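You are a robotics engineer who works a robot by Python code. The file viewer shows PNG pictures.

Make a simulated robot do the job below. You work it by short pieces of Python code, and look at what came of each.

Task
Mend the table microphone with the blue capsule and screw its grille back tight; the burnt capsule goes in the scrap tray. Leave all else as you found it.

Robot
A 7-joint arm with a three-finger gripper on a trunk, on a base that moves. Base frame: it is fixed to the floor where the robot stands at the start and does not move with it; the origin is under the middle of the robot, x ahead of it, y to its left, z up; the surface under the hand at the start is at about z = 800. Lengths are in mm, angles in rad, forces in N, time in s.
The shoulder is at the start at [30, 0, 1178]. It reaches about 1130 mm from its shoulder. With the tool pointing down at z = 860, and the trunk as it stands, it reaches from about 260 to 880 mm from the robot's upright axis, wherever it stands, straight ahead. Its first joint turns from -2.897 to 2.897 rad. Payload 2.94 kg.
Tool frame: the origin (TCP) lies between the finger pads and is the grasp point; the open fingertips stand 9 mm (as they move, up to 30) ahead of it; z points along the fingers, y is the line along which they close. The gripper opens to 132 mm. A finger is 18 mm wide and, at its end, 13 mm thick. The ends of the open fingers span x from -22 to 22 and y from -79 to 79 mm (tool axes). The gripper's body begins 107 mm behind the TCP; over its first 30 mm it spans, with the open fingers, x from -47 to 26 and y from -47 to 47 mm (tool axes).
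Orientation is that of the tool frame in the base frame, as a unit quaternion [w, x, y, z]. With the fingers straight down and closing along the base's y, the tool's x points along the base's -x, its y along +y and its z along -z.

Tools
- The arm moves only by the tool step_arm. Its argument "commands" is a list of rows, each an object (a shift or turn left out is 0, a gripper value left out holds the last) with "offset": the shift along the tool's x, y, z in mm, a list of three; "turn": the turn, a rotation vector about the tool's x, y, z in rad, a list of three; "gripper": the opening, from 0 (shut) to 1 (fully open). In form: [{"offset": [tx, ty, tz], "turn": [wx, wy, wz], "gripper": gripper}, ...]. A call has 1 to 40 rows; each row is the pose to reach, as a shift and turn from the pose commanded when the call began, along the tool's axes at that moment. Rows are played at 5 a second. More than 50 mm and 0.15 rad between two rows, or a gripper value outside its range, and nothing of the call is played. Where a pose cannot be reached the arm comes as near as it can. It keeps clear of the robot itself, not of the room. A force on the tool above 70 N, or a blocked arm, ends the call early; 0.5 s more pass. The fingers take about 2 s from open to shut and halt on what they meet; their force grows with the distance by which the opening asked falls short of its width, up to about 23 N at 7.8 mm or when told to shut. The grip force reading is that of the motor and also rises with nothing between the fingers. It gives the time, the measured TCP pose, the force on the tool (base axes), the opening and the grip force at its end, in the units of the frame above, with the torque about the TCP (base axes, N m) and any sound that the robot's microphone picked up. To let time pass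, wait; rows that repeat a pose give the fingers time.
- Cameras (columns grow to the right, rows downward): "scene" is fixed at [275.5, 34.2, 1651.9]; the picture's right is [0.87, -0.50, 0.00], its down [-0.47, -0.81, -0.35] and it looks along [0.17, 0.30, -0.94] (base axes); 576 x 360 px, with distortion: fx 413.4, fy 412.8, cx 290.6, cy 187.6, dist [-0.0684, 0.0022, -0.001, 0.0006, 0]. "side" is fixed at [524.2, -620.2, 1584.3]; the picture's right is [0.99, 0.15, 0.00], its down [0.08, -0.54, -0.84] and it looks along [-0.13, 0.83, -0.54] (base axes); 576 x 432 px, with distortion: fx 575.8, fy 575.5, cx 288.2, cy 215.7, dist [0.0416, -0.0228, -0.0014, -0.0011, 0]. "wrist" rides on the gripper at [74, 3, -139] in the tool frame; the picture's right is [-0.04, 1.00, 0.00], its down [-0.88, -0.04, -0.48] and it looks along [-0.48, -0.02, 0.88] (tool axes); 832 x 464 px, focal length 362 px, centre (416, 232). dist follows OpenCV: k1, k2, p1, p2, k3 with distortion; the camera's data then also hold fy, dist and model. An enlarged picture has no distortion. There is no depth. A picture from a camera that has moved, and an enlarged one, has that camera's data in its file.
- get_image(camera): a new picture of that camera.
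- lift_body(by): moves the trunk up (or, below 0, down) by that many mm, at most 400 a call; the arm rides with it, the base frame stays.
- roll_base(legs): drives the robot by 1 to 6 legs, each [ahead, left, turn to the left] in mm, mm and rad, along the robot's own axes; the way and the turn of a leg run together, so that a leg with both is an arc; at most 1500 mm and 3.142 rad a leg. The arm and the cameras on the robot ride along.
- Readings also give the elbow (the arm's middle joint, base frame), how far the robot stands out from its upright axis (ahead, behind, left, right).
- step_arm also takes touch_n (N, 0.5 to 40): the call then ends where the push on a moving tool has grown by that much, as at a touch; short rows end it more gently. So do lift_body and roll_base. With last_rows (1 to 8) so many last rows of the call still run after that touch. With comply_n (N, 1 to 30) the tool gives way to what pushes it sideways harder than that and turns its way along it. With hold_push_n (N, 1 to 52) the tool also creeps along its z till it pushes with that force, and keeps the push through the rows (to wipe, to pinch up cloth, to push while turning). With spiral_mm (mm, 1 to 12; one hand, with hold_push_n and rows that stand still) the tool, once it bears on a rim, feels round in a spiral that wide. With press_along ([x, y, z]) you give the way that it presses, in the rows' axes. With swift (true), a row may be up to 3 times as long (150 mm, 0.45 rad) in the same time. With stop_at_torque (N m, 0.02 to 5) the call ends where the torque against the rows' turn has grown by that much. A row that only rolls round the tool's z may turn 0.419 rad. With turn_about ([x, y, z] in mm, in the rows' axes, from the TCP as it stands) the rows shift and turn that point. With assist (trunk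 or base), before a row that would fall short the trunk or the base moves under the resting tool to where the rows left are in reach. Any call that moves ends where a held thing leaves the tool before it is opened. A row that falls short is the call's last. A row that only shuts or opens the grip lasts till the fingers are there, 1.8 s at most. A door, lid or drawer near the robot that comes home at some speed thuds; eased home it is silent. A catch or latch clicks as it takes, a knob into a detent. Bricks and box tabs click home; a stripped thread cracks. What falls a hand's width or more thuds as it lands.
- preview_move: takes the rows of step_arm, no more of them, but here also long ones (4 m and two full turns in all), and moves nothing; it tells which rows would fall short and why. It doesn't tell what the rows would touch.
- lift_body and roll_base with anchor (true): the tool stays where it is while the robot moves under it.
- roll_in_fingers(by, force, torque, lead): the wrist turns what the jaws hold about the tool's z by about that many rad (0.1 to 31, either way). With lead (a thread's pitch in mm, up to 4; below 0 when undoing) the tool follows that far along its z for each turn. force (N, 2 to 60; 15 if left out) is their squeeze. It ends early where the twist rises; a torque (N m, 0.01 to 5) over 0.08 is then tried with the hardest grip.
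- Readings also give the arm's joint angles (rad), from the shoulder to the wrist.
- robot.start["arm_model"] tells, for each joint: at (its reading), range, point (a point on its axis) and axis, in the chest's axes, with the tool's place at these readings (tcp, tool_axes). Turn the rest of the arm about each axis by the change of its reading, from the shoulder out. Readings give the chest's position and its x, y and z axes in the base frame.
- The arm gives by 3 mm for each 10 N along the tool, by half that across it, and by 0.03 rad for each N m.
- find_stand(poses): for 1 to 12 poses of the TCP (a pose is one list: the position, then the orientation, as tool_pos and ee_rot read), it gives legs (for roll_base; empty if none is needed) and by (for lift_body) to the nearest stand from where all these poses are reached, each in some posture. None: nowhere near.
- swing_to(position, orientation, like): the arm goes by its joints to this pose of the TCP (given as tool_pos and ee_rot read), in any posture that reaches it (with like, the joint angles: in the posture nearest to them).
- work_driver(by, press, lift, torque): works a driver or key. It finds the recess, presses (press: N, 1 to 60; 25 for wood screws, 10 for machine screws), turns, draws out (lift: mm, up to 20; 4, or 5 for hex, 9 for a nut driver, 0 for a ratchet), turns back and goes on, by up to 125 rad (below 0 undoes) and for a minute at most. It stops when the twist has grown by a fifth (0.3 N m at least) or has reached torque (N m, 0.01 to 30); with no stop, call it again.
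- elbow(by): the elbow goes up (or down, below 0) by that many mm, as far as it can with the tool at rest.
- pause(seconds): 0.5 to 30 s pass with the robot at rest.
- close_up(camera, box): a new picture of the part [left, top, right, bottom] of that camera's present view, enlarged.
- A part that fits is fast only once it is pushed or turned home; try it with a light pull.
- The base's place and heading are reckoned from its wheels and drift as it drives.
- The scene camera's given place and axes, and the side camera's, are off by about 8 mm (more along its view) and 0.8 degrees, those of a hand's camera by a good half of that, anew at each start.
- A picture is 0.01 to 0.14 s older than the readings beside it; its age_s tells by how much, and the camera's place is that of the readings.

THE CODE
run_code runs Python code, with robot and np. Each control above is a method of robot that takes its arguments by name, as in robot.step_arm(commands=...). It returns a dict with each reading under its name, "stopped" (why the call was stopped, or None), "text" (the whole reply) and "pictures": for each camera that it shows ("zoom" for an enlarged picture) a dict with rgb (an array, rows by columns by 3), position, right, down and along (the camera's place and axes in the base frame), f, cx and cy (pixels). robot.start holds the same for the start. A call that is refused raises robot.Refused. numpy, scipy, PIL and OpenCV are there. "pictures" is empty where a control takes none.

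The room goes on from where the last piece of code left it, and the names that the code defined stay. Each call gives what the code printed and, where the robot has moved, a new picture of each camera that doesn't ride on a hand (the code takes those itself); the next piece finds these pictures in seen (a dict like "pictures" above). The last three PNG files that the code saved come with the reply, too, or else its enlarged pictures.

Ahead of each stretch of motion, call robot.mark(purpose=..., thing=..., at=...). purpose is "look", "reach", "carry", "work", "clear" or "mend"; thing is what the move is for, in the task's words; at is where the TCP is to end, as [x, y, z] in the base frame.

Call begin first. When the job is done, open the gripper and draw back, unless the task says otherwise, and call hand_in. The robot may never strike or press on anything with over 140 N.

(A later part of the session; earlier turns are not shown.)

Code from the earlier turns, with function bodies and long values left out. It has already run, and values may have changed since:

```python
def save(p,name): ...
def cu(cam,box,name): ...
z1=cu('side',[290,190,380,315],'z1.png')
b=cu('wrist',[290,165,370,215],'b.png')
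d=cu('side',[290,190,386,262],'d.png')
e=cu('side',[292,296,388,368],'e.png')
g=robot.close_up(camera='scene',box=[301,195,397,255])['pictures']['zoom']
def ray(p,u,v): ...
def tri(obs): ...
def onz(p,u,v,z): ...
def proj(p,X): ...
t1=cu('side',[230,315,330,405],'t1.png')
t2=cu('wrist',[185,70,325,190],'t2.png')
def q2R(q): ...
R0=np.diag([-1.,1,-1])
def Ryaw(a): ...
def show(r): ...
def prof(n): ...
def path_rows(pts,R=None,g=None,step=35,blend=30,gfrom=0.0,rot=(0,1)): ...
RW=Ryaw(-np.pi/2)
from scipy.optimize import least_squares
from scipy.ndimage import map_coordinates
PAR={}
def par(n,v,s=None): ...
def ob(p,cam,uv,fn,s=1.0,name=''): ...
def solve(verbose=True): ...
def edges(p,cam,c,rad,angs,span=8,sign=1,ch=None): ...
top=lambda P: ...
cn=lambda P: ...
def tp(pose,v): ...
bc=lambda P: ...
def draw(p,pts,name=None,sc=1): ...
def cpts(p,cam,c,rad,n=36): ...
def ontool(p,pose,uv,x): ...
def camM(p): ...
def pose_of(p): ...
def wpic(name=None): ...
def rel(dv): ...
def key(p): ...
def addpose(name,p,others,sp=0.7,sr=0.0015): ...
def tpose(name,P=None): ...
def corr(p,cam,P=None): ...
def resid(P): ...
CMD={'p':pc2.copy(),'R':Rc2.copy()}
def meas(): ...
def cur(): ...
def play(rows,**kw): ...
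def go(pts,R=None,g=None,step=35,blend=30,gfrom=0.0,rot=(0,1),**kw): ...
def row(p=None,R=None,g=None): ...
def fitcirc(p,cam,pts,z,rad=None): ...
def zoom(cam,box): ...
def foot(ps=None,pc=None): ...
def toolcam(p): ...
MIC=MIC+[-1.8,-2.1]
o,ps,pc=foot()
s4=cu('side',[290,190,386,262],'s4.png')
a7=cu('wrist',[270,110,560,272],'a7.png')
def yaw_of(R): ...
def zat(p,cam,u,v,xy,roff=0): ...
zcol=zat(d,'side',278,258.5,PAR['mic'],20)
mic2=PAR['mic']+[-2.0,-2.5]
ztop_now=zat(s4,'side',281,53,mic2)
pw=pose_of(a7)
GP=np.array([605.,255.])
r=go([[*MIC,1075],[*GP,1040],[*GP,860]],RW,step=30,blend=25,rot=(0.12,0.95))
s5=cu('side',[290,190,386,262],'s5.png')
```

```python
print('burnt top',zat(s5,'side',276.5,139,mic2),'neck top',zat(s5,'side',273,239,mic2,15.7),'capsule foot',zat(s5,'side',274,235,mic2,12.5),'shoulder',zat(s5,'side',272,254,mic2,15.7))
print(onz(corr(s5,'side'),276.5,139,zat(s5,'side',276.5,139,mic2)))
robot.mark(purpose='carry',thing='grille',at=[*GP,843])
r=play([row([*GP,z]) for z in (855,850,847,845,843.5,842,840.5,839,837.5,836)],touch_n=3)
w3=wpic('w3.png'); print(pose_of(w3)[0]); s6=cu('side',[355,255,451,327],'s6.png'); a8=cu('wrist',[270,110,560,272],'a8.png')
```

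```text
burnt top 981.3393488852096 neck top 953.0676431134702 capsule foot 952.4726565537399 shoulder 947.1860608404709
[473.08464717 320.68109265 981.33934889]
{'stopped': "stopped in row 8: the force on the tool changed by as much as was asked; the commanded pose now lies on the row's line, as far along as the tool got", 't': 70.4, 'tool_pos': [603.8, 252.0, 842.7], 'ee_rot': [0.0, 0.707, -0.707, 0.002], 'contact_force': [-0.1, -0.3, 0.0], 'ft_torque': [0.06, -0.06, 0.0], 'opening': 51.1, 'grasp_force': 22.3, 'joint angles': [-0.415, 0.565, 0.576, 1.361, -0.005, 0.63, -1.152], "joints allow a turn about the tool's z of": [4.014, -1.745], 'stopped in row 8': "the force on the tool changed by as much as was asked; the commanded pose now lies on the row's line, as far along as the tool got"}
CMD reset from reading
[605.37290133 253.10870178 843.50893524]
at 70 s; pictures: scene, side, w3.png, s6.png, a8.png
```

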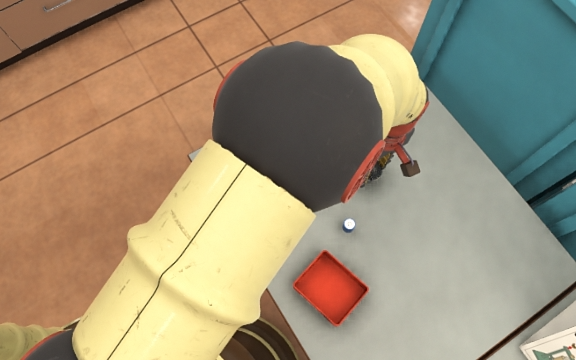

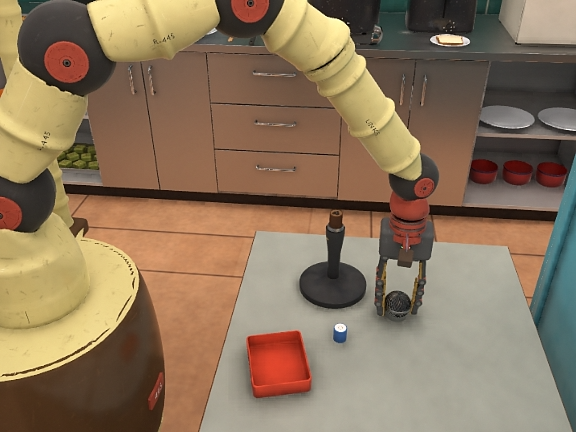

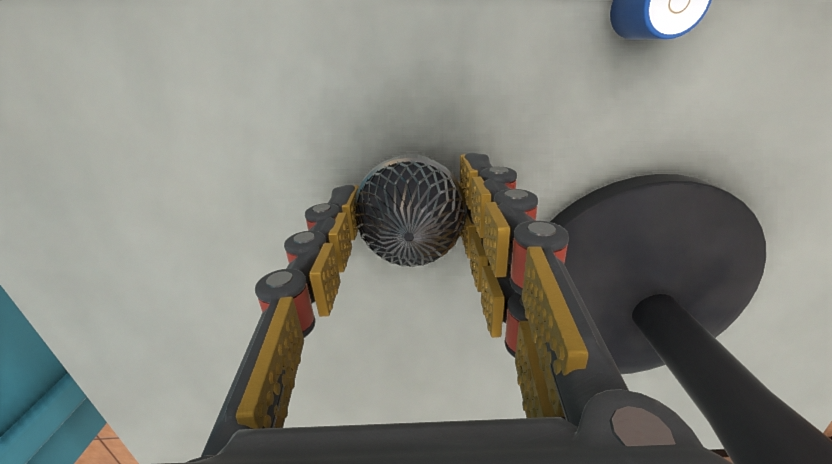

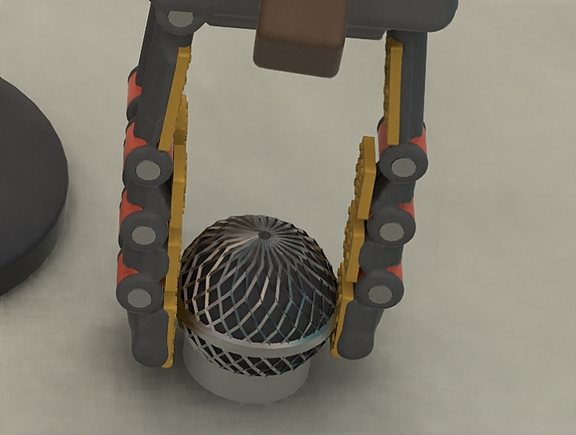

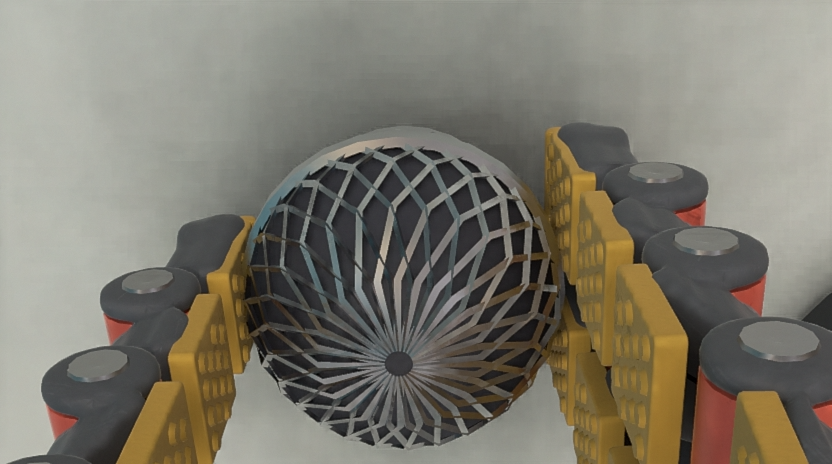

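```python
CMD['p']=np.r_[GP,841.8];CMD['R']=RW.copy()
m3=meas()
robot.mark(purpose='clear',thing='grille',at=[*GP,900])
r=play([row(g=68)])
robot.mark(purpose='reach',thing='burnt capsule',at=[*MIC,986])
r=go([[*GP,1030],[*MIC,1062],[*MIC,986]],RW,g=44,gfrom=0.25,step=30,blend=40)
w4=wpic(); m4=meas(); print(pose_of(w4)[0]); s7=cu('side',[290,190,386,262],'s7.png'); a9=cu('wrist',[270,110,560,272],'a9.png'); s8=cu('side',[355,255,451,327],'s8.png')
```

```text
{'stopped': None, 't': 71.1, 'tool_pos': [603.4, 252.3, 842.9], 'ee_rot': [0.0, 0.707, -0.707, 0.003], 'contact_force': [0.6, 0.0, 1.0], 'mean force': [0.01, 0.19, 0.01], 'ft_torque': [0.01, 0.01, -0.04], 'opening': 67.9, 'grasp_force': 0.0, 'joint angles': [-0.417, 0.565, 0.576, 1.361, -0.005, 0.632, -1.15], "joints allow a turn about the tool's z of": [4.014, -1.745]}
{'stopped': None, 't': 75.0, 'tool_pos': [472.8, 319.9, 984.5], 'ee_rot': [0.0, 0.707, -0.707, 0.003], 'contact_force': [-1.1, 0.9, 0.2], 'ft_torque': [0.01, 0.0, 0.0], 'opening': 44.3, 'grasp_force': 0.1, 'joint angles': [-0.628, 0.197, 0.564, 1.632, -0.007, 0.744, -0.939], "joints allow a turn about the tool's z of": [3.84, -1.92]}
[472.9931841  320.77526522 986.68048789]
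at 75 s; pictures: scene, side, s7.png, a9.png, s8.png
```

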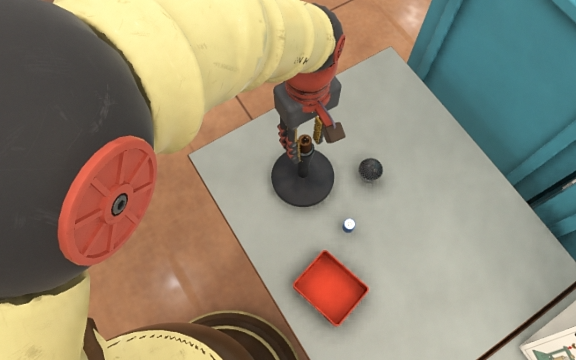

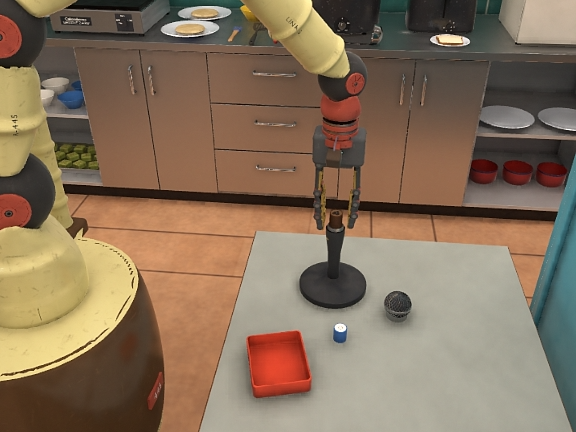

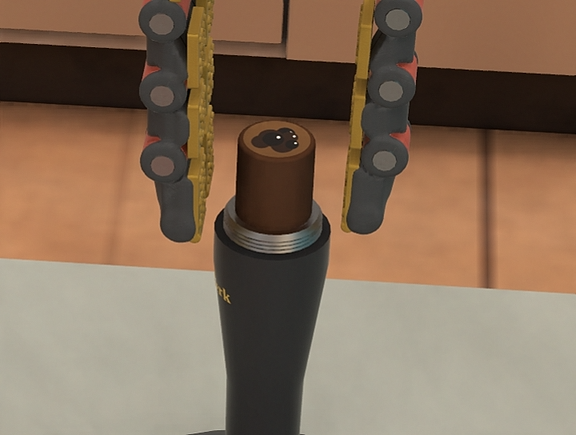

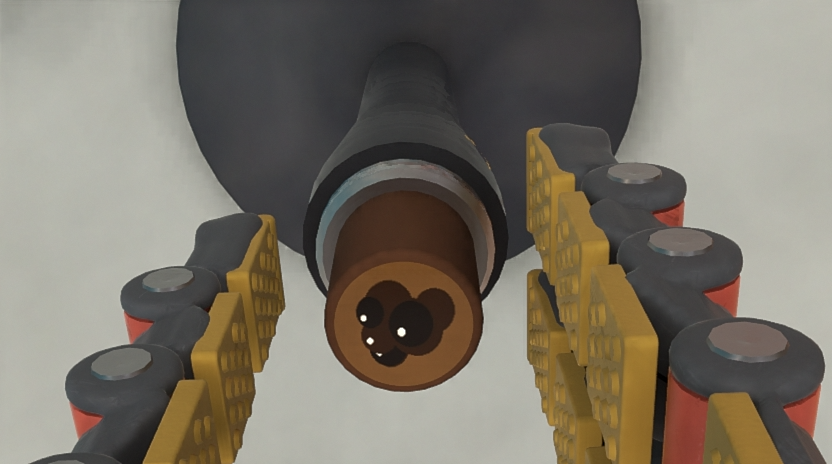

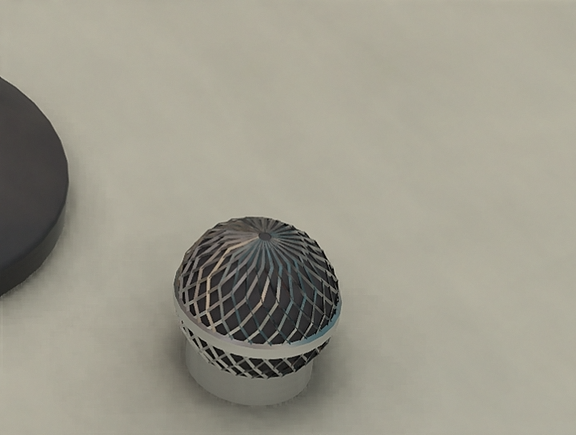

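```python
def tedges(p,c,rad,angs,span=1.5,sign=1,ch=None):
    q=toolcam(p); img=p['rgb'].astype(float); img=img.mean(2) if ch is None else img@np.array(ch,float); pts=[]
    for an in np.radians(angs):
        u=np.array([np.cos(an),np.sin(an),0]); rs=np.linspace(rad-span,rad+span,121)
        uv=np.array([proj(q,np.array(c)+u*r_) for r_ in rs])
        val=map_coordinates(img,[uv[:,1]-0.5,uv[:,0]-0.5],order=3); pts.append(uv[np.argmax(np.gradient(val)*sign)])
    return np.array(pts)
def tfit(p,pts,z):
    q=toolcam(p); X=np.array([onz(q,u,v,z)[:2] for u,v in pts])
    rr=least_squares(lambda c:np.linalg.norm(X-c[:2],axis=1)-c[2],np.r_[X.mean(0),12],loss='soft_l1',f_scale=0.1); return rr.x.round(2),np.abs(rr.fun).mean().round(2)
c_=onz(toolcam(a9),404,324,5); pts=tedges(a9,c_,11,range(0,360,10),1.0,-1)
for z in (3,4,5,6,7): print(z,tfit(a9,pts,z))
# fingertips and tool height from the side view
for u,v,x in((384,160,10.5),(161,166,23.5)):
    o,dd=ray(corr(s7,'side'),u,v); print((o+dd*(mic2[1]-x-o[1])/dd[1]).round(1))
def ontoolx(p,u,v,x):
    o,dd=ray(toolcam(p),u,v); return (o+dd*(x-o[0])/dd[0]).round(1)
print(ontoolx(a9,168,278,10.5),ontoolx(a9,635,172,23.5),ontoolx(a9,274,216,8.8),ontoolx(a9,528,129,21.8))
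print(tri([(corr(t1,'side'),u1,v1),(corr(t2,'wrist'),u2,v2)])[0] if False else '')
T=[tri([(corr(t1,'side'),*s_),(corr(t2,'wrist'),*w_)])[0] for s_,w_ in (((131,104),(476,50)),((381,79),(604,309)),((434,314),(342,405)),((161,344),(196,166)))]
print(T,np.mean(T,0))
```

```text
3 (array([ 0.03,  0.21, 10.83]), np.float64(0.02))
4 (array([-0.48,  0.17, 10.91]), np.float64(0.02))
5 (array([-0.98,  0.14, 10.98]), np.float64(0.02))
6 (array([-1.49,  0.1 , 11.06]), np.float64(0.02))
7 (array([-2.  ,  0.07, 11.13]), np.float64(0.02))
[508.1 310.2 983.4]
[438.3 297.2 982.8]
[ 10.5 -34.8   2.1] [23.5 34.8  1.8] [  8.8 -22.2  30.8] [21.8 22.4 31.4]

[array([335.1, 122.9, 826.2]), array([426.4, 149.2, 827. ]), array([459.2,  40.4, 825.3]), array([368.5,  13.8, 825. ])] [397.3    81.575 825.875]
at 75 s; pictures: none, as the robot has not moved
```

```python
robot.mark(purpose='reach',thing='burnt capsule',at=[*MIC,986])
r=play([row(g=13)])
a10=zoom('wrist',[270,110,560,272]); s9=zoom('side',[290,190,386,262])
robot.mark(purpose='work',thing='burnt capsule',at=[*MIC,1008])
r=play([row([*MIC,986+z]) for z in (1,2.5,4,6,8,11,15,19,22)],touch_n=14)
s10=cu('side',[290,190,386,262],'s10.png'); a11=cu('wrist',[270,110,560,272],'a11.png'); print(foot()[0])
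```

```text
{'stopped': None, 't': 76.2, 'tool_pos': [472.8, 319.9, 987.1], 'ee_rot': [0.0, 0.707, -0.707, 0.003], 'contact_force': [1.6, -1.0, 1.3], 'mean force': [0.09, -0.13, 0.37], 'ft_torque': [-0.01, -0.05, 0.04], 'opening': 23.8, 'grasp_force': 22.6, 'joint angles': [-0.628, 0.195, 0.562, 1.632, -0.009, 0.745, -0.937], "joints allow a turn about the tool's z of": [3.84, -1.92]}
{'stopped': None, 't': 78.4, 'tool_pos': [471.3, 320.8, 1007.6], 'ee_rot': [0.0, 0.707, -0.707, 0.003], 'contact_force': [0.3, -0.6, -0.3], 'ft_torque': [0.0, 0.01, 0.0], 'opening': 23.8, 'grasp_force': 23.5, 'joint angles': [-0.63, 0.175, 0.543, 1.632, -0.007, 0.787, -0.937], "joints allow a turn about the tool's z of": [3.84, -1.92], 'heard': 'pop'}
[(array([473.32, 319.2 ,  73.41]), np.float64(1.75)), (array([473.  , 319.49,  70.39]), np.float64(0.5))]
at 78 s; pictures: scene, side, s10.png, a11.png
```

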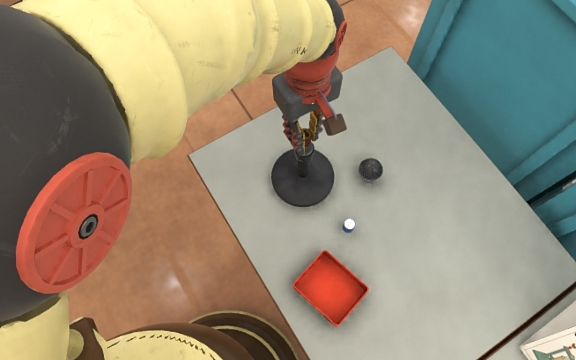

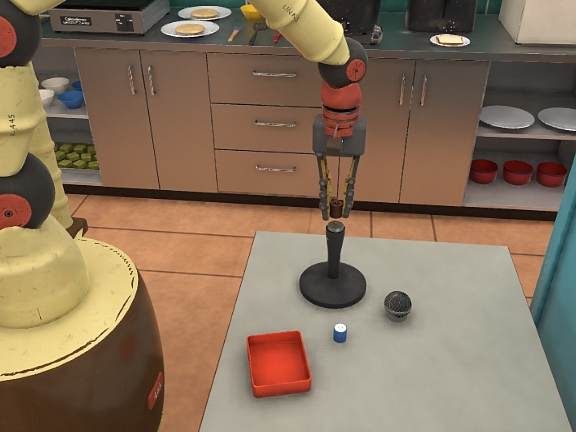

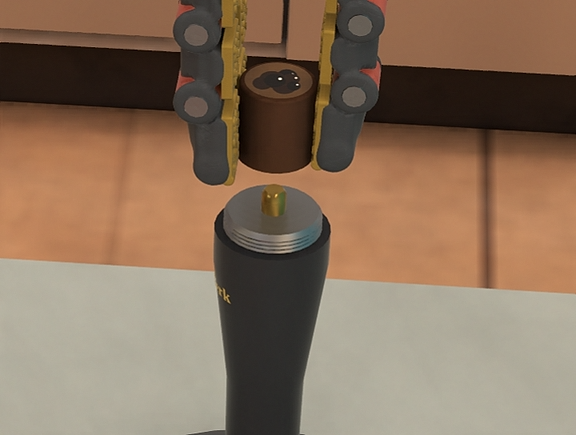

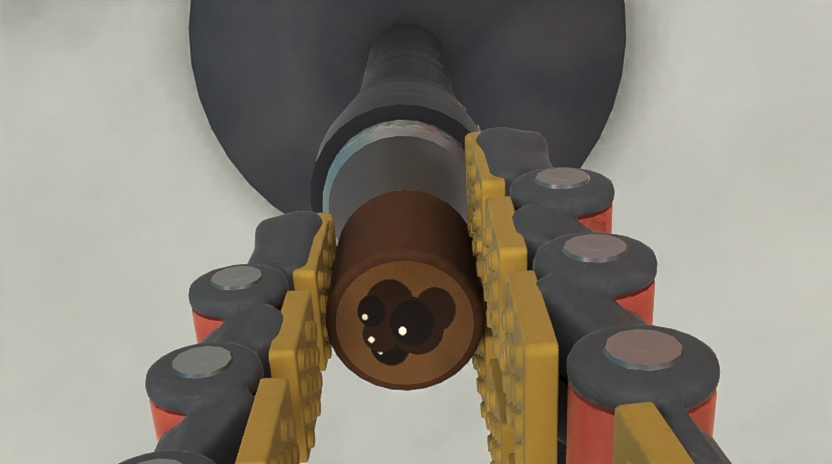

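```python
TR=np.array([398.5,83.])
RT=Ryaw(-np.pi/2-0.28)
robot.mark(purpose='carry',thing='burnt capsule',at=[*TR,833])
r=go([[MIC[0]-5,MIC[1]-15,1030],[*TR,960],[*TR,843]],RT,step=32,blend=50)
r=play([row([*TR,z]) for z in (839,836,834.5,833,831.5,830,828.5,827)],touch_n=3)
print(pose_of(wpic())[0])
s11=cu('side',[230,315,330,405],'s11.png'); a12=cu('wrist',[200,50,640,300],'a12.png'); s12=cu('side',[290,190,386,262],'s12.png')
```

```text
{'stopped': None, 't': 82.0, 'tool_pos': [398.2, 82.8, 844.5], 'ee_rot': [-0.001, 0.799, -0.601, 0.004], 'contact_force': [-0.7, 0.8, -0.7], 'ft_torque': [-0.04, 0.0, 0.0], 'opening': 23.8, 'grasp_force': 22.2, 'joint angles': [-0.223, 0.079, 0.848, 1.948, -0.019, 0.257, -1.611], "joints allow a turn about the tool's z of": [4.538, -1.396]}
{'stopped': "stopped in row 6: the force on the tool changed by as much as was asked; the commanded pose now lies on the row's line, as far along as the tool got", 't': 83.7, 'tool_pos': [398.0, 82.4, 833.2], 'ee_rot': [0.0, 0.8, -0.6, 0.005], 'contact_force': [0.1, 0.2, -0.4], 'ft_torque': [-0.02, 0.02, 0.0], 'opening': 23.8, 'grasp_force': 23.3, 'joint angles': [-0.22, 0.103, 0.86, 1.932, -0.023, 0.237, -1.611], "joints allow a turn about the tool's z of": [4.538, -1.396], 'stopped in row 6': "the force on the tool changed by as much as was asked; the commanded pose now lies on the row's line, as far along as the tool got"}
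CMD reset from reading
[397.92340702  81.64642233 834.27315918]
at 84 s; pictures: scene, side, s11.png, a12.png, s12.png
```

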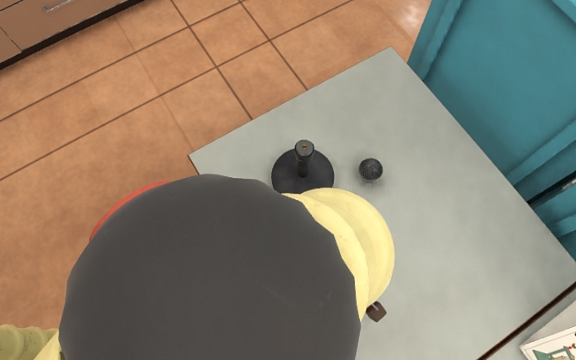

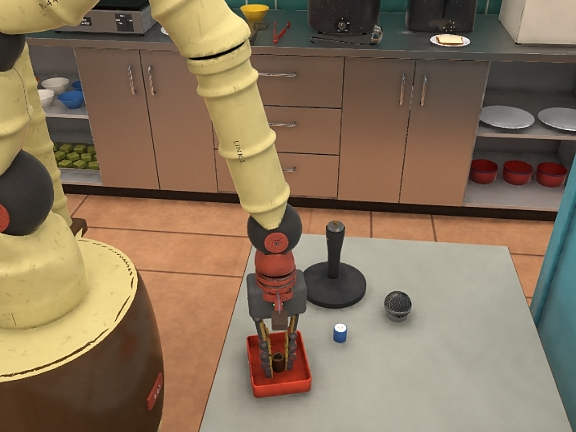

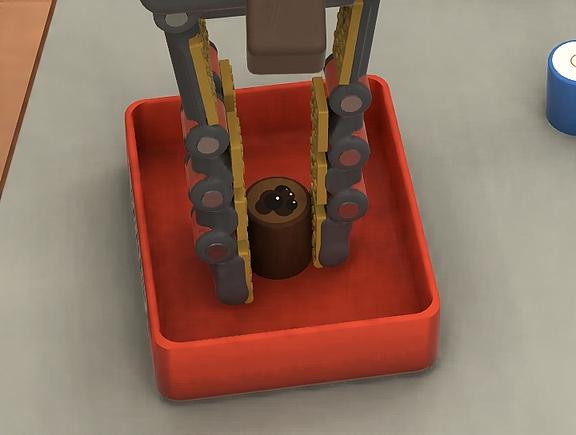

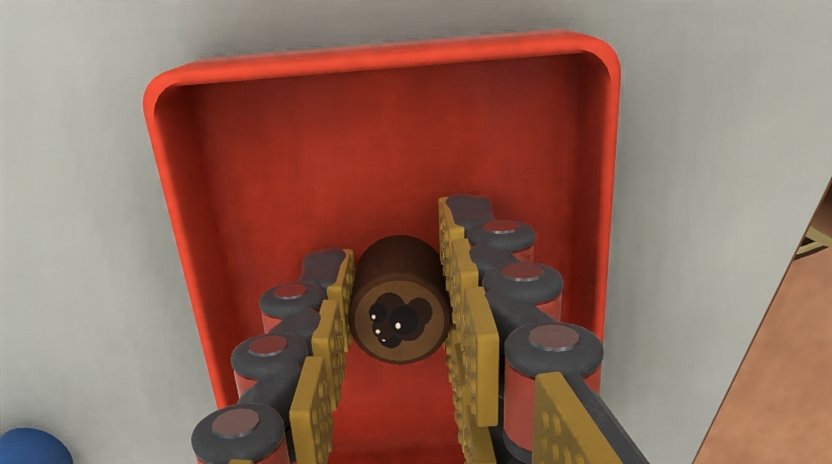

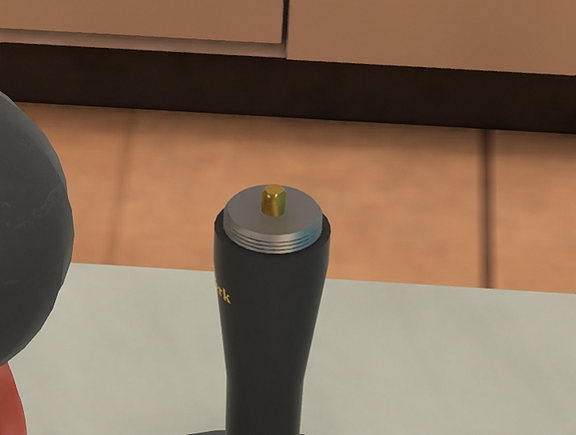

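```python
c6=cu('scene',[280,132,330,164],'c6.png'); s13=cu('side',[320,213,352,237],'s13.png')
print(PAR['cap'],onz(corr(b,'wrist'),404,282,826.5),onz(corr(e,'side'),290,191,826.5),onz(corr(g,'scene'),290,171,826.5))
```

```text
[499.94637985 172.93263131 824.2344895 ] [499.09844924 173.54562115 826.5       ] [499.95744993 170.45539701 826.5       ] [499.20461336 172.57786621 826.5       ]
at 84 s; pictures: c6.png, s13.png
```

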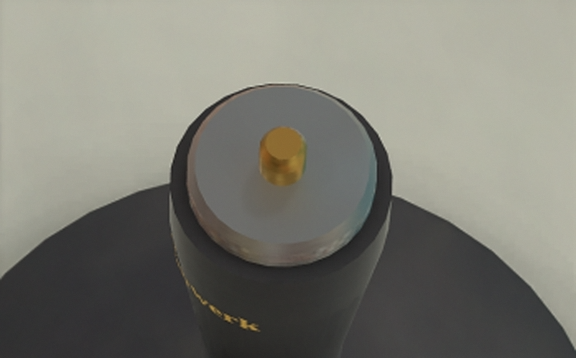

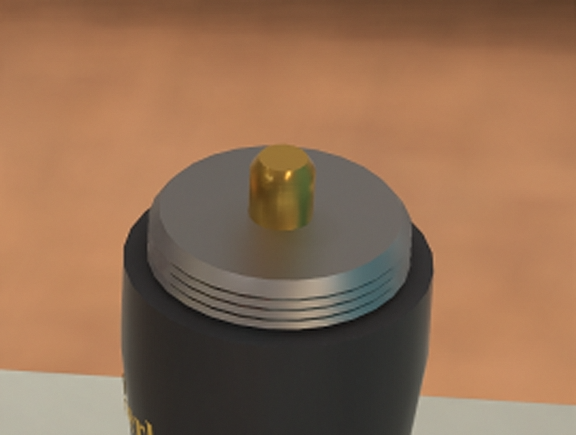

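```python
CMD['p']=np.r_[TR,833.0];CMD['R']=RT.copy()
robot.mark(purpose='clear',thing='burnt capsule',at=[*TR,890])
r=play([row(g=38)])
BC=np.array([500.5,174.])
robot.mark(purpose='reach',thing='blue capsule',at=[*BC,833])
r=go([[*TR,905],[*BC,905],[*BC,852]],RW,g=44,gfrom=0.25,step=26,blend=35)
w5=wpic(); m5=meas(); pc5=cur(); print(pose_of(w5)[0]); s14=cu('side',[292,296,388,368],'s14.png'); a13=cu('wrist',[270,110,560,272],'a13.png')
```

```text
{'stopped': None, 't': 84.5, 'tool_pos': [397.6, 82.0, 833.7], 'ee_rot': [0.0, 0.8, -0.6, 0.004], 'contact_force': [-0.3, 0.1, 3.4], 'mean force': [0.26, 0.12, 0.94], 'ft_torque': [0.06, 0.07, 0.02], 'opening': 38.0, 'grasp_force': 0.0, 'joint angles': [-0.22, 0.103, 0.859, 1.932, -0.021, 0.239, -1.611], "joints allow a turn about the tool's z of": [4.538, -1.396]}
{'stopped': None, 't': 87.4, 'tool_pos': [500.0, 172.7, 852.6], 'ee_rot': [0.0, -0.706, 0.708, -0.004], 'contact_force': [-0.3, -1.2, 0.1], 'ft_torque': [0.03, -0.01, 0.0], 'opening': 44.3, 'grasp_force': 0.0, 'joint angles': [-0.353, 0.284, 0.726, 1.67, -0.012, 0.45, -1.204], "joints allow a turn about the tool's z of": [4.189, -1.745]}
[501.21560809 171.634742   854.11801168]
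at 87 s; pictures: scene, side, s14.png, a13.png
```

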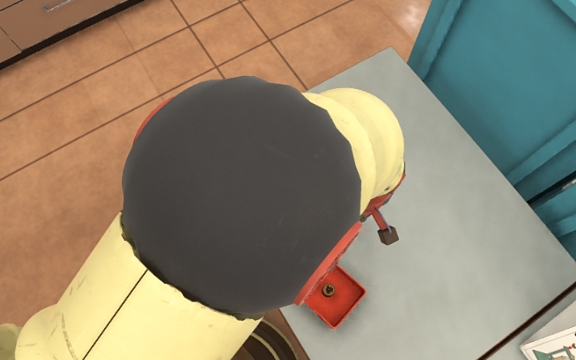

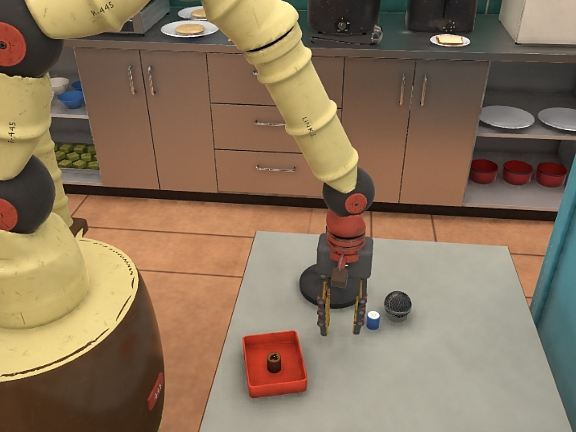

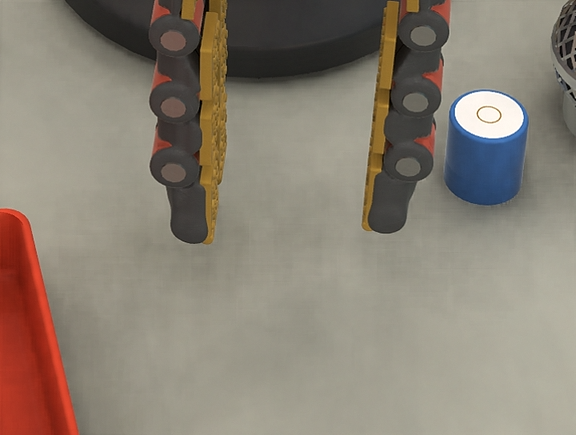

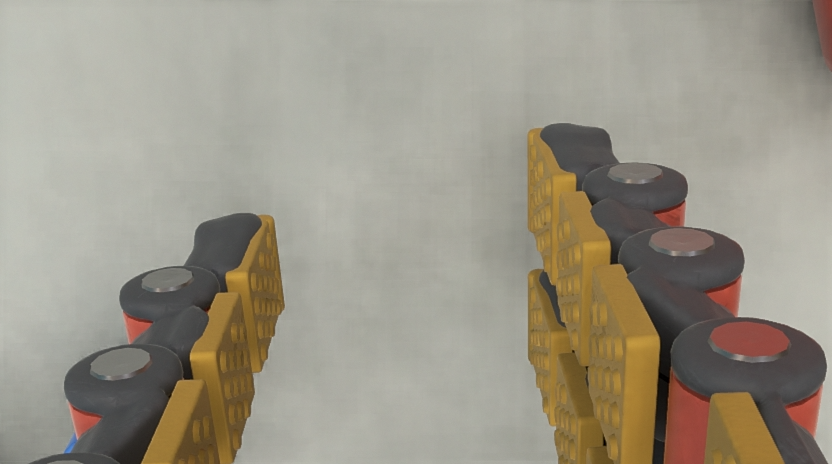

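```python
print(r['text'])
sv=cur(); CMD['p']=np.r_[TR,833.0];CMD['R']=RT.copy()
for x in path_rows([[*TR,905],[*BC,905],[*BC,852]],RW,44,26,35,0.25): print((CMD['p']+RT@x['offset']).round(1),np.round(x['turn'],2),x.get('gripper'))
CMD['p'],CMD['R']=sv
print('blue',onz(corr(s14,'side'),489,114,824.3))
s15=cu('side',[230,315,330,405],'s15.png'); s16=cu('side',[355,255,451,327],'s16.png'); save(w5,'w5.png')
```

```text
t: 87.4
tool_pos: [500.0, 172.7, 852.6]
ee_rot: [0.0, -0.706, 0.708, -0.004]
contact_force: [-0.3, -1.2, 0.1]
ft_torque: [0.03, -0.01, 0.0]
opening: 44.3
grasp_force: 0.0
joint angles: [-0.353, 0.284, 0.726, 1.67, -0.012, 0.45, -1.204]
elbow: [287.3, 94.0, 1475.8]
joints allow a turn about the tool's z of: [4.189, -1.745]
trunk travel left (down, up): [-242.0, 298.0]
robot x, y, heading: [2.0, -1.2, -0.001]
stands out: [562.0, 270.0, 283.0, 270.0]
chest position: [5.7, 1.7, 1176.9]
chest axes: [[1.0, 0.0, -0.0045], [0.0, 1.0, -0.0024], [0.0045, 0.0024, 1.0]]
[398.5  83.  836.8] [0. 0. 0.] None
[398.5  83.  848.1] [0.   0.   0.02] None
[398.5  83.  866.9] [0.   0.   0.04] None
[401.8  86.  890.4] [0.   0.   0.07] None
[416.3  98.9 903.9] [0.  0.  0.1] 0.3333333333333333
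[434.6 115.2 905. ] [0.   0.   0.13] 0.3333333333333333
[452.8 131.5 905. ] [0.   0.   0.15] 0.3333333333333333
[471.1 147.8 905. ] [0.   0.   0.18] 0.3333333333333333
[489.2 163.9 903.5] [0.   0.   0.21] 0.3333333333333333
[500.1 173.6 885.9] [0.   0.   0.24] 0.3333333333333333
[500.5 174.  867.1] [0.   0.   0.26] 0.3333333333333333
[500.5 174.  855.8] [0.   0.   0.28] 0.3333333333333333
[500.5 174.  852. ] [0.   0.   0.28] 0.3333333333333333
blue [559.75346086 216.76194891 824.3       ]
at 87 s; pictures: s15.png, s16.png, w5.png
```

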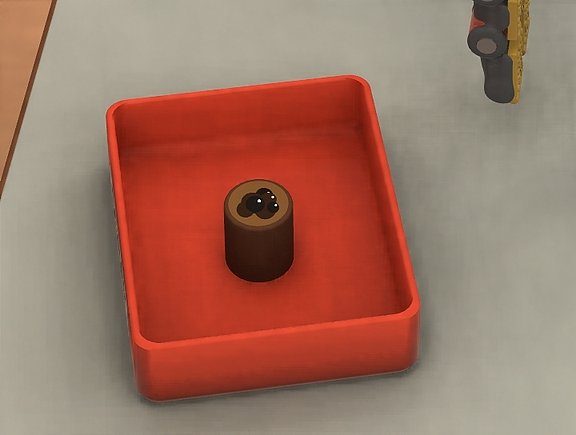

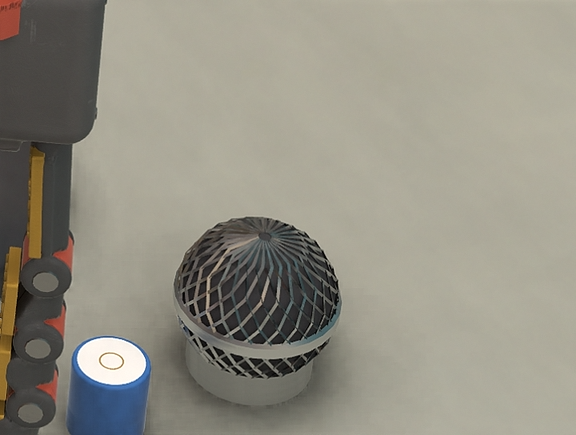

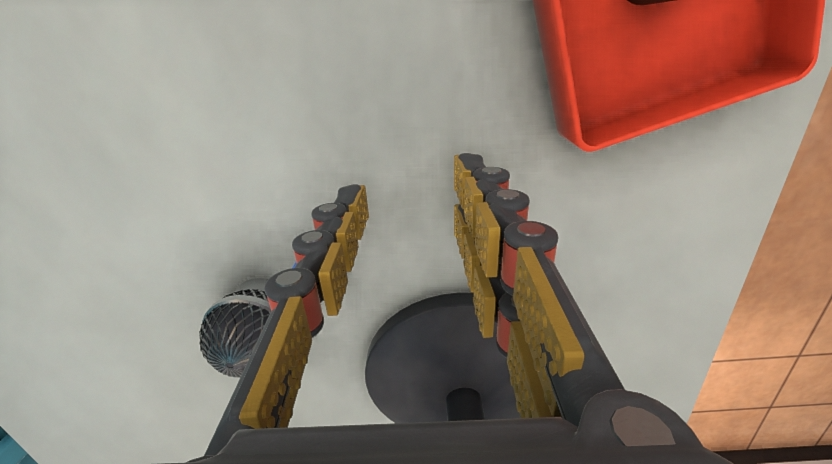

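```python
BC=np.array([560.3,218.3]); RB=Ryaw(-1.0)
robot.mark(purpose='reach',thing='blue capsule',at=[*BC,833])
r=go([[505,177,897],[*BC,897],[*BC,868]],RB,step=16,blend=25,rot=(0.1,0.85))
w5=wpic('w5.png'); m5=meas(); pc5=cur(); print(pose_of(w5)[0]); s14=cu('side',[330,275,426,347],'s14.png'); a13=cu('wrist',[270,110,560,272],'a13.png')
```

```text
{'stopped': None, 't': 89.9, 'tool_pos': [558.8, 217.0, 868.7], 'ee_rot': [0.0, -0.479, 0.878, -0.001], 'contact_force': [0.3, 0.3, 0.3], 'ft_torque': [0.0, 0.01, -0.01], 'opening': 44.3, 'grasp_force': 0.1, 'joint angles': [-0.389, 0.398, 0.646, 1.508, -0.005, 0.583, -0.607], "joints allow a turn about the tool's z of": [3.491, -2.269]}
[559.43566078 215.98826956 869.6143372 ]
at 90 s; pictures: scene, side, w5.png, s14.png, a13.png
```

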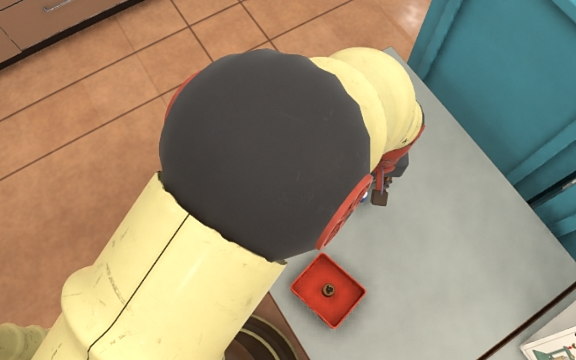

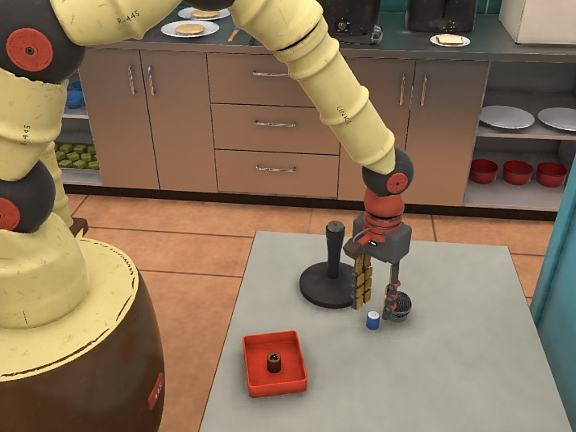

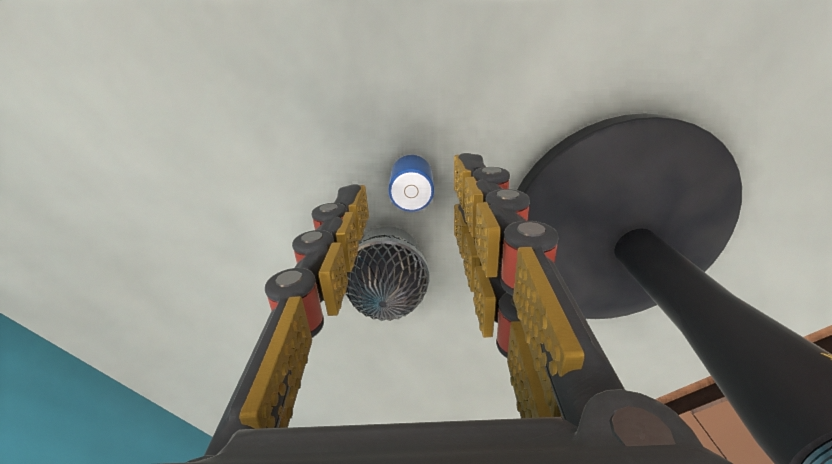

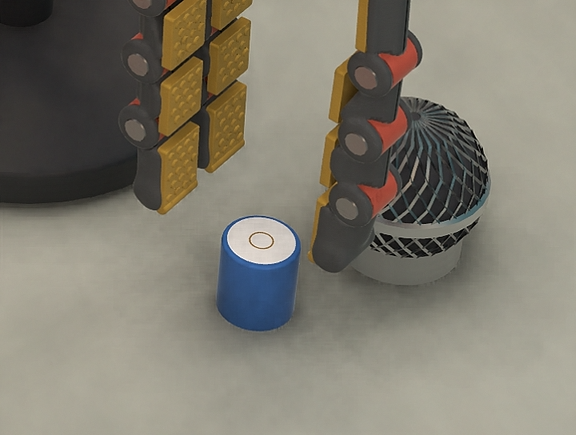

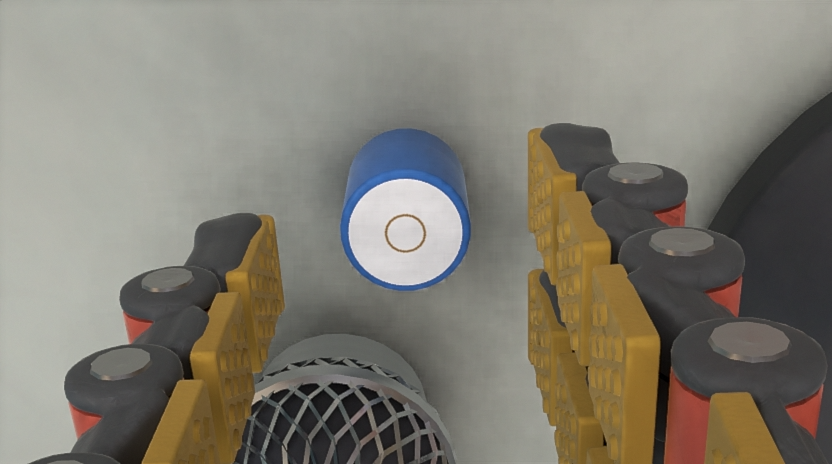

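```python
c_=onz(toolcam(a13),405.5,233,42.5); pts=tedges(a13,c_,10.9,range(0,360,10),1.0,-1,ch=[1,0,0])
for z in (40,42.5,45): print(z,tfit(a13,pts,z))
off=tfit(a13,pts,42.5)[0][:2]; dv=RB@np.r_[off-[-0.3,0.3],0]; print(dv)
assert np.linalg.norm(dv)<4
BC=BC+dv[:2]
robot.mark(purpose='reach',thing='blue capsule',at=[*BC,832.5])
r=go([[*BC,832.5]],RB,step=12)
a14=cu('wrist',[270,110,560,272],'a14.png')
c_=np.array([0,0,6.5]); pts=tedges(a14,c_,10.9,range(0,360,10),2.0,-1,ch=[1,0,0]); ft=tfit(a14,pts,6.5); print(ft)
if np.linalg.norm(ft[0][:2])<1.2 and ft[1]<0.15:
    r=play([row(g=13)])
    a15=cu('wrist',[270,110,560,272],'a15.png'); pts=tedges(a15,c_,10.9,range(0,360,10),2.0,-1,ch=[1,0,0]); print(tfit(a15,pts,6.5))
s14=cu('side',[330,275,426,347],'s14.png')
```

```text
40 (array([ 0.56,  0.37, 10.64]), np.float64(0.02))
42.5 (array([-0.44,  0.3 , 10.79]), np.float64(0.02))
45 (array([-1.44,  0.24, 10.94]), np.float64(0.02))
[0.07564232 0.11780594 0.        ]
{'stopped': None, 't': 91.1, 'tool_pos': [560.4, 218.3, 833.3], 'ee_rot': [0.001, -0.48, 0.877, -0.002], 'contact_force': [-0.6, 0.2, -1.2], 'ft_torque': [0.02, 0.0, 0.0], 'opening': 44.3, 'grasp_force': 0.1, 'joint angles': [-0.389, 0.456, 0.667, 1.478, -0.005, 0.532, -0.607], "joints allow a turn about the tool's z of": [3.491, -2.269]}
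(array([ 1.11,  1.06, 10.71]), np.float64(0.02))
at 91 s; pictures: scene, side, a14.png, s14.png
```

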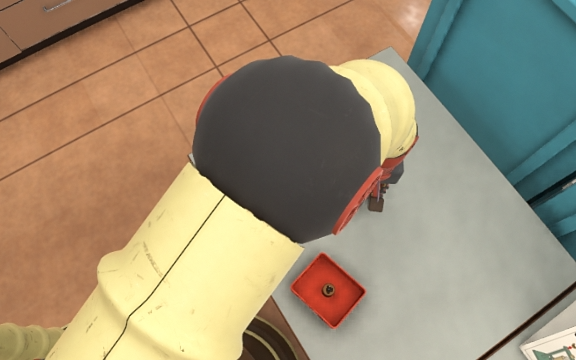

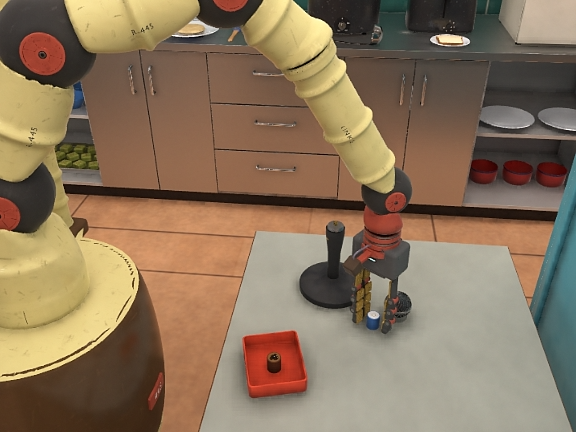

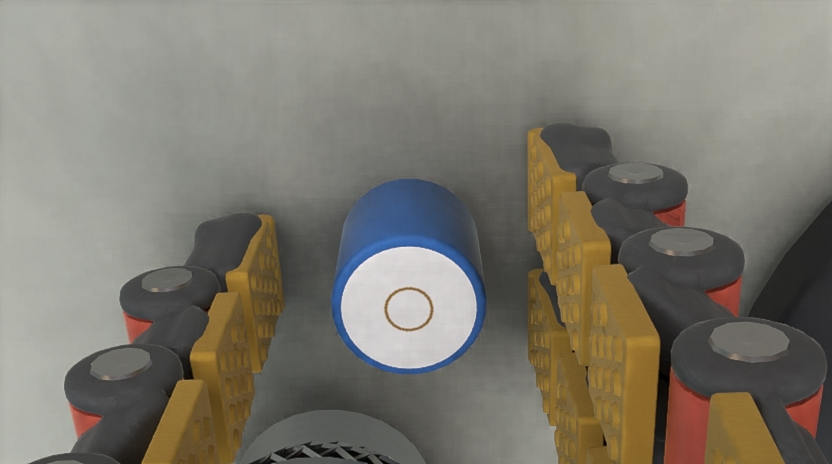

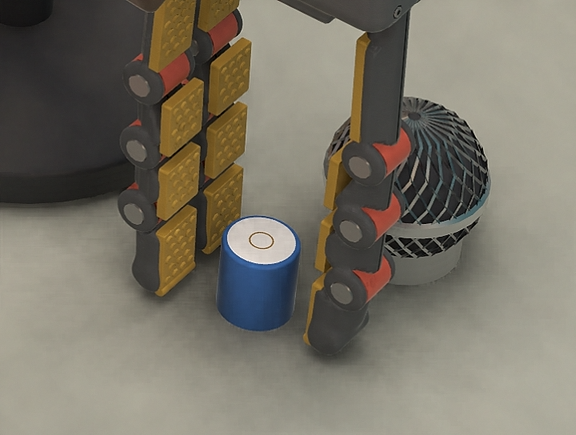

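```python
BC=BC+(RB@np.array([0.6,0.7,0]))[:2]
r=play([row([*BC,832.3],g=13)]*6)
a15=zoom('wrist',[270,110,560,272]); pts=tedges(a15,c_,10.9,range(0,360,10),2.0,-1,ch=[1,0,0]); print(tfit(a15,pts,7.5))
assert 21<r['opening']<27
robot.mark(purpose='carry',thing='blue capsule',at=[*MIC,1006])
r=go([[*BC,1000],[*MIC,1055],[*MIC,1006]],RW,step=22,blend=45,rot=(0.2,0.9))
w6=wpic(); print(pose_of(w6)[0])
s17=cu('side',[290,190,386,262],'s17.png'); a16=cu('wrist',[270,110,560,272],'a16.png'); print(foot()[0])
pts=tedges(a16,c_,10.9,range(0,360,10),2.0,-1,ch=[1,0,0]); print(tfit(a16,pts,7.5))
```

```text
{'stopped': None, 't': 93.1, 'tool_pos': [559.3, 216.3, 833.0], 'ee_rot': [0.001, -0.48, 0.877, -0.002], 'contact_force': [-0.7, -0.8, -0.2], 'mean force': [0.26, 0.05, 0.01], 'ft_torque': [-0.03, 0.0, 0.0], 'opening': 24.3, 'grasp_force': 22.4, 'joint angles': [-0.389, 0.456, 0.668, 1.48, -0.007, 0.531, -0.607], "joints allow a turn about the tool's z of": [3.491, -2.269]}
(array([-0.69,  0.13, 10.85]), np.float64(0.02))
{'stopped': None, 't': 97.6, 'tool_pos': [472.0, 320.9, 1005.2], 'ee_rot': [0.001, -0.707, 0.707, -0.004], 'contact_force': [0.2, -0.1, -0.1], 'ft_torque': [-0.02, 0.01, -0.02], 'opening': 24.3, 'grasp_force': 22.7, 'joint angles': [-0.63, 0.166, 0.562, 1.623, -0.009, 0.782, -0.935], "joints allow a turn about the tool's z of": [3.84, -1.92]}
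[ 473.71635126  321.13825065 1006.33174426]
[(array([473.34, 319.19,  73.42]), np.float64(1.75)), (array([472.96, 319.51,  70.42]), np.float64(0.51))]
(array([-0.71,  0.14, 10.85]), np.float64(0.03))
at 98 s; pictures: scene, side, s17.png, a16.png
```

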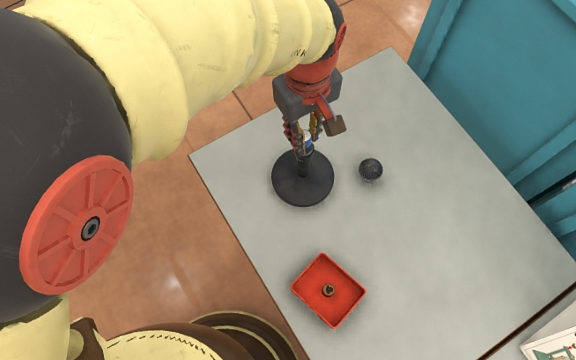

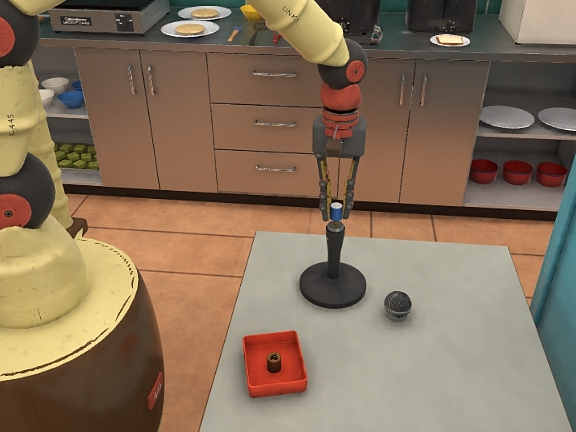

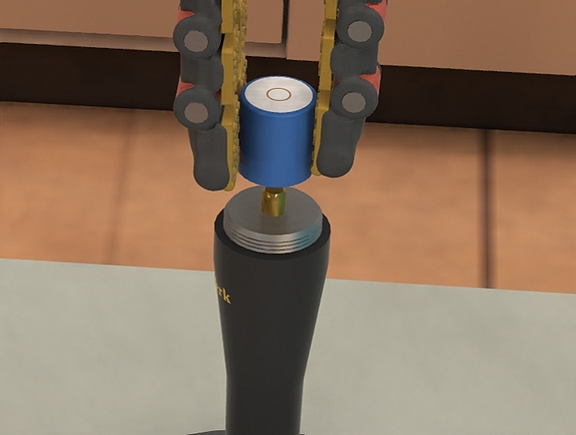

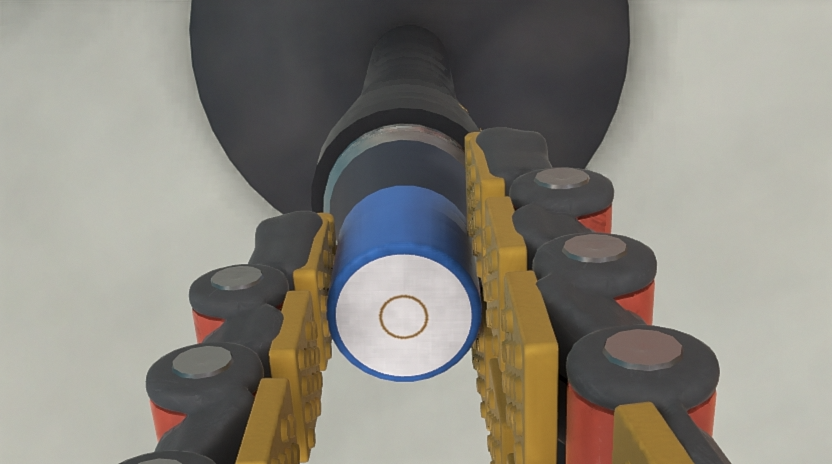

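```python
def tfit_r(p,pts,z,rad):
    q=toolcam(p); X=np.array([onz(q,u,v,z)[:2] for u,v in pts])
    rr=least_squares(lambda c:np.linalg.norm(X-c[:2],axis=1)-rad,[0,0],loss='soft_l1',f_scale=0.1); return rr.x.round(2),np.abs(rr.fun).mean().round(2)
pts=tedges(a9,[0,0,38],15.8,range(-90,91,6),1.5,-1); f9=tfit(a9,pts,38); print(f9)
for p,z in((a10,38),(a11,60),(a16,58)):
    pts=tedges(p,[0,0,z],15.8,range(-80,41,5),1.8,-1); print(tfit(p,pts,z),tfit_r(p,pts,z,f9[0][2]))
o,dd=ray(corr(s17,'side'),279,94.5); print(o+dd*(mic2[1]-o[1])/dd[1], onz(corr(s17,'side'),279,94.5,981.3+16.3))
o,dd=ray(corr(s13,'side'),284,158); print(o+dd*(mic2[1]-o[1])/dd[1])
```

```text
(array([-0.68,  0.24, 16.24]), np.float64(0.13))
(array([-0.5 ,  0.46, 16.04]), np.float64(0.13)) (array([-0.71,  0.51]), np.float64(0.13))
(array([ 0.61, -0.28, 15.83]), np.float64(0.1)) (array([ 0.18, -0.09]), np.float64(0.12))
(array([ 0.03,  0.21, 16.21]), np.float64(0.08)) (array([-0.  ,  0.23]), np.float64(0.08))
[473.18103278 320.69312539 998.22406785] [473.12403072 321.69614705 997.6       ]
[473.27798098 320.69312539 961.99062218]
at 98 s; pictures: none, as the robot has not moved
```

```python
MB=MIC+[0.1,-0.5]
robot.mark(purpose='work',thing='blue capsule',at=[*MB,989.5])
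r=play([row([*MB,z]) for z in (1003,1000.5,999,997.5,996,994.5,993,991.5,990,988.5,987)],touch_n=5)
print(pose_of(wpic())[0])
s18=cu('side',[290,190,386,262],'s18.png'); a17=cu('wrist',[270,110,560,272],'a17.png')
```

```text
{'stopped': "stopped in row 11: the force on the tool changed by as much as was asked; the commanded pose now lies on the row's line, as far along as the tool got", 't': 100.3, 'tool_pos': [472.3, 320.2, 989.3], 'ee_rot': [0.001, -0.707, 0.707, -0.004], 'contact_force': [-3.9, -1.9, -0.9], 'ft_torque': [-0.04, 0.01, -0.01], 'opening': 24.3, 'grasp_force': 23.0, 'joint angles': [-0.627, 0.185, 0.576, 1.621, -0.009, 0.754, -0.937], "joints allow a turn about the tool's z of": [3.84, -1.92], 'heard': 'snap', 'stopped in row 11': "the force on the tool changed by as much as was asked; the commanded pose now lies on the row's line, as far along as the tool got"}
CMD reset from reading
[473.01210489 319.91710167 989.26149239]
at 100 s; pictures: scene, side, s18.png, a17.png
```

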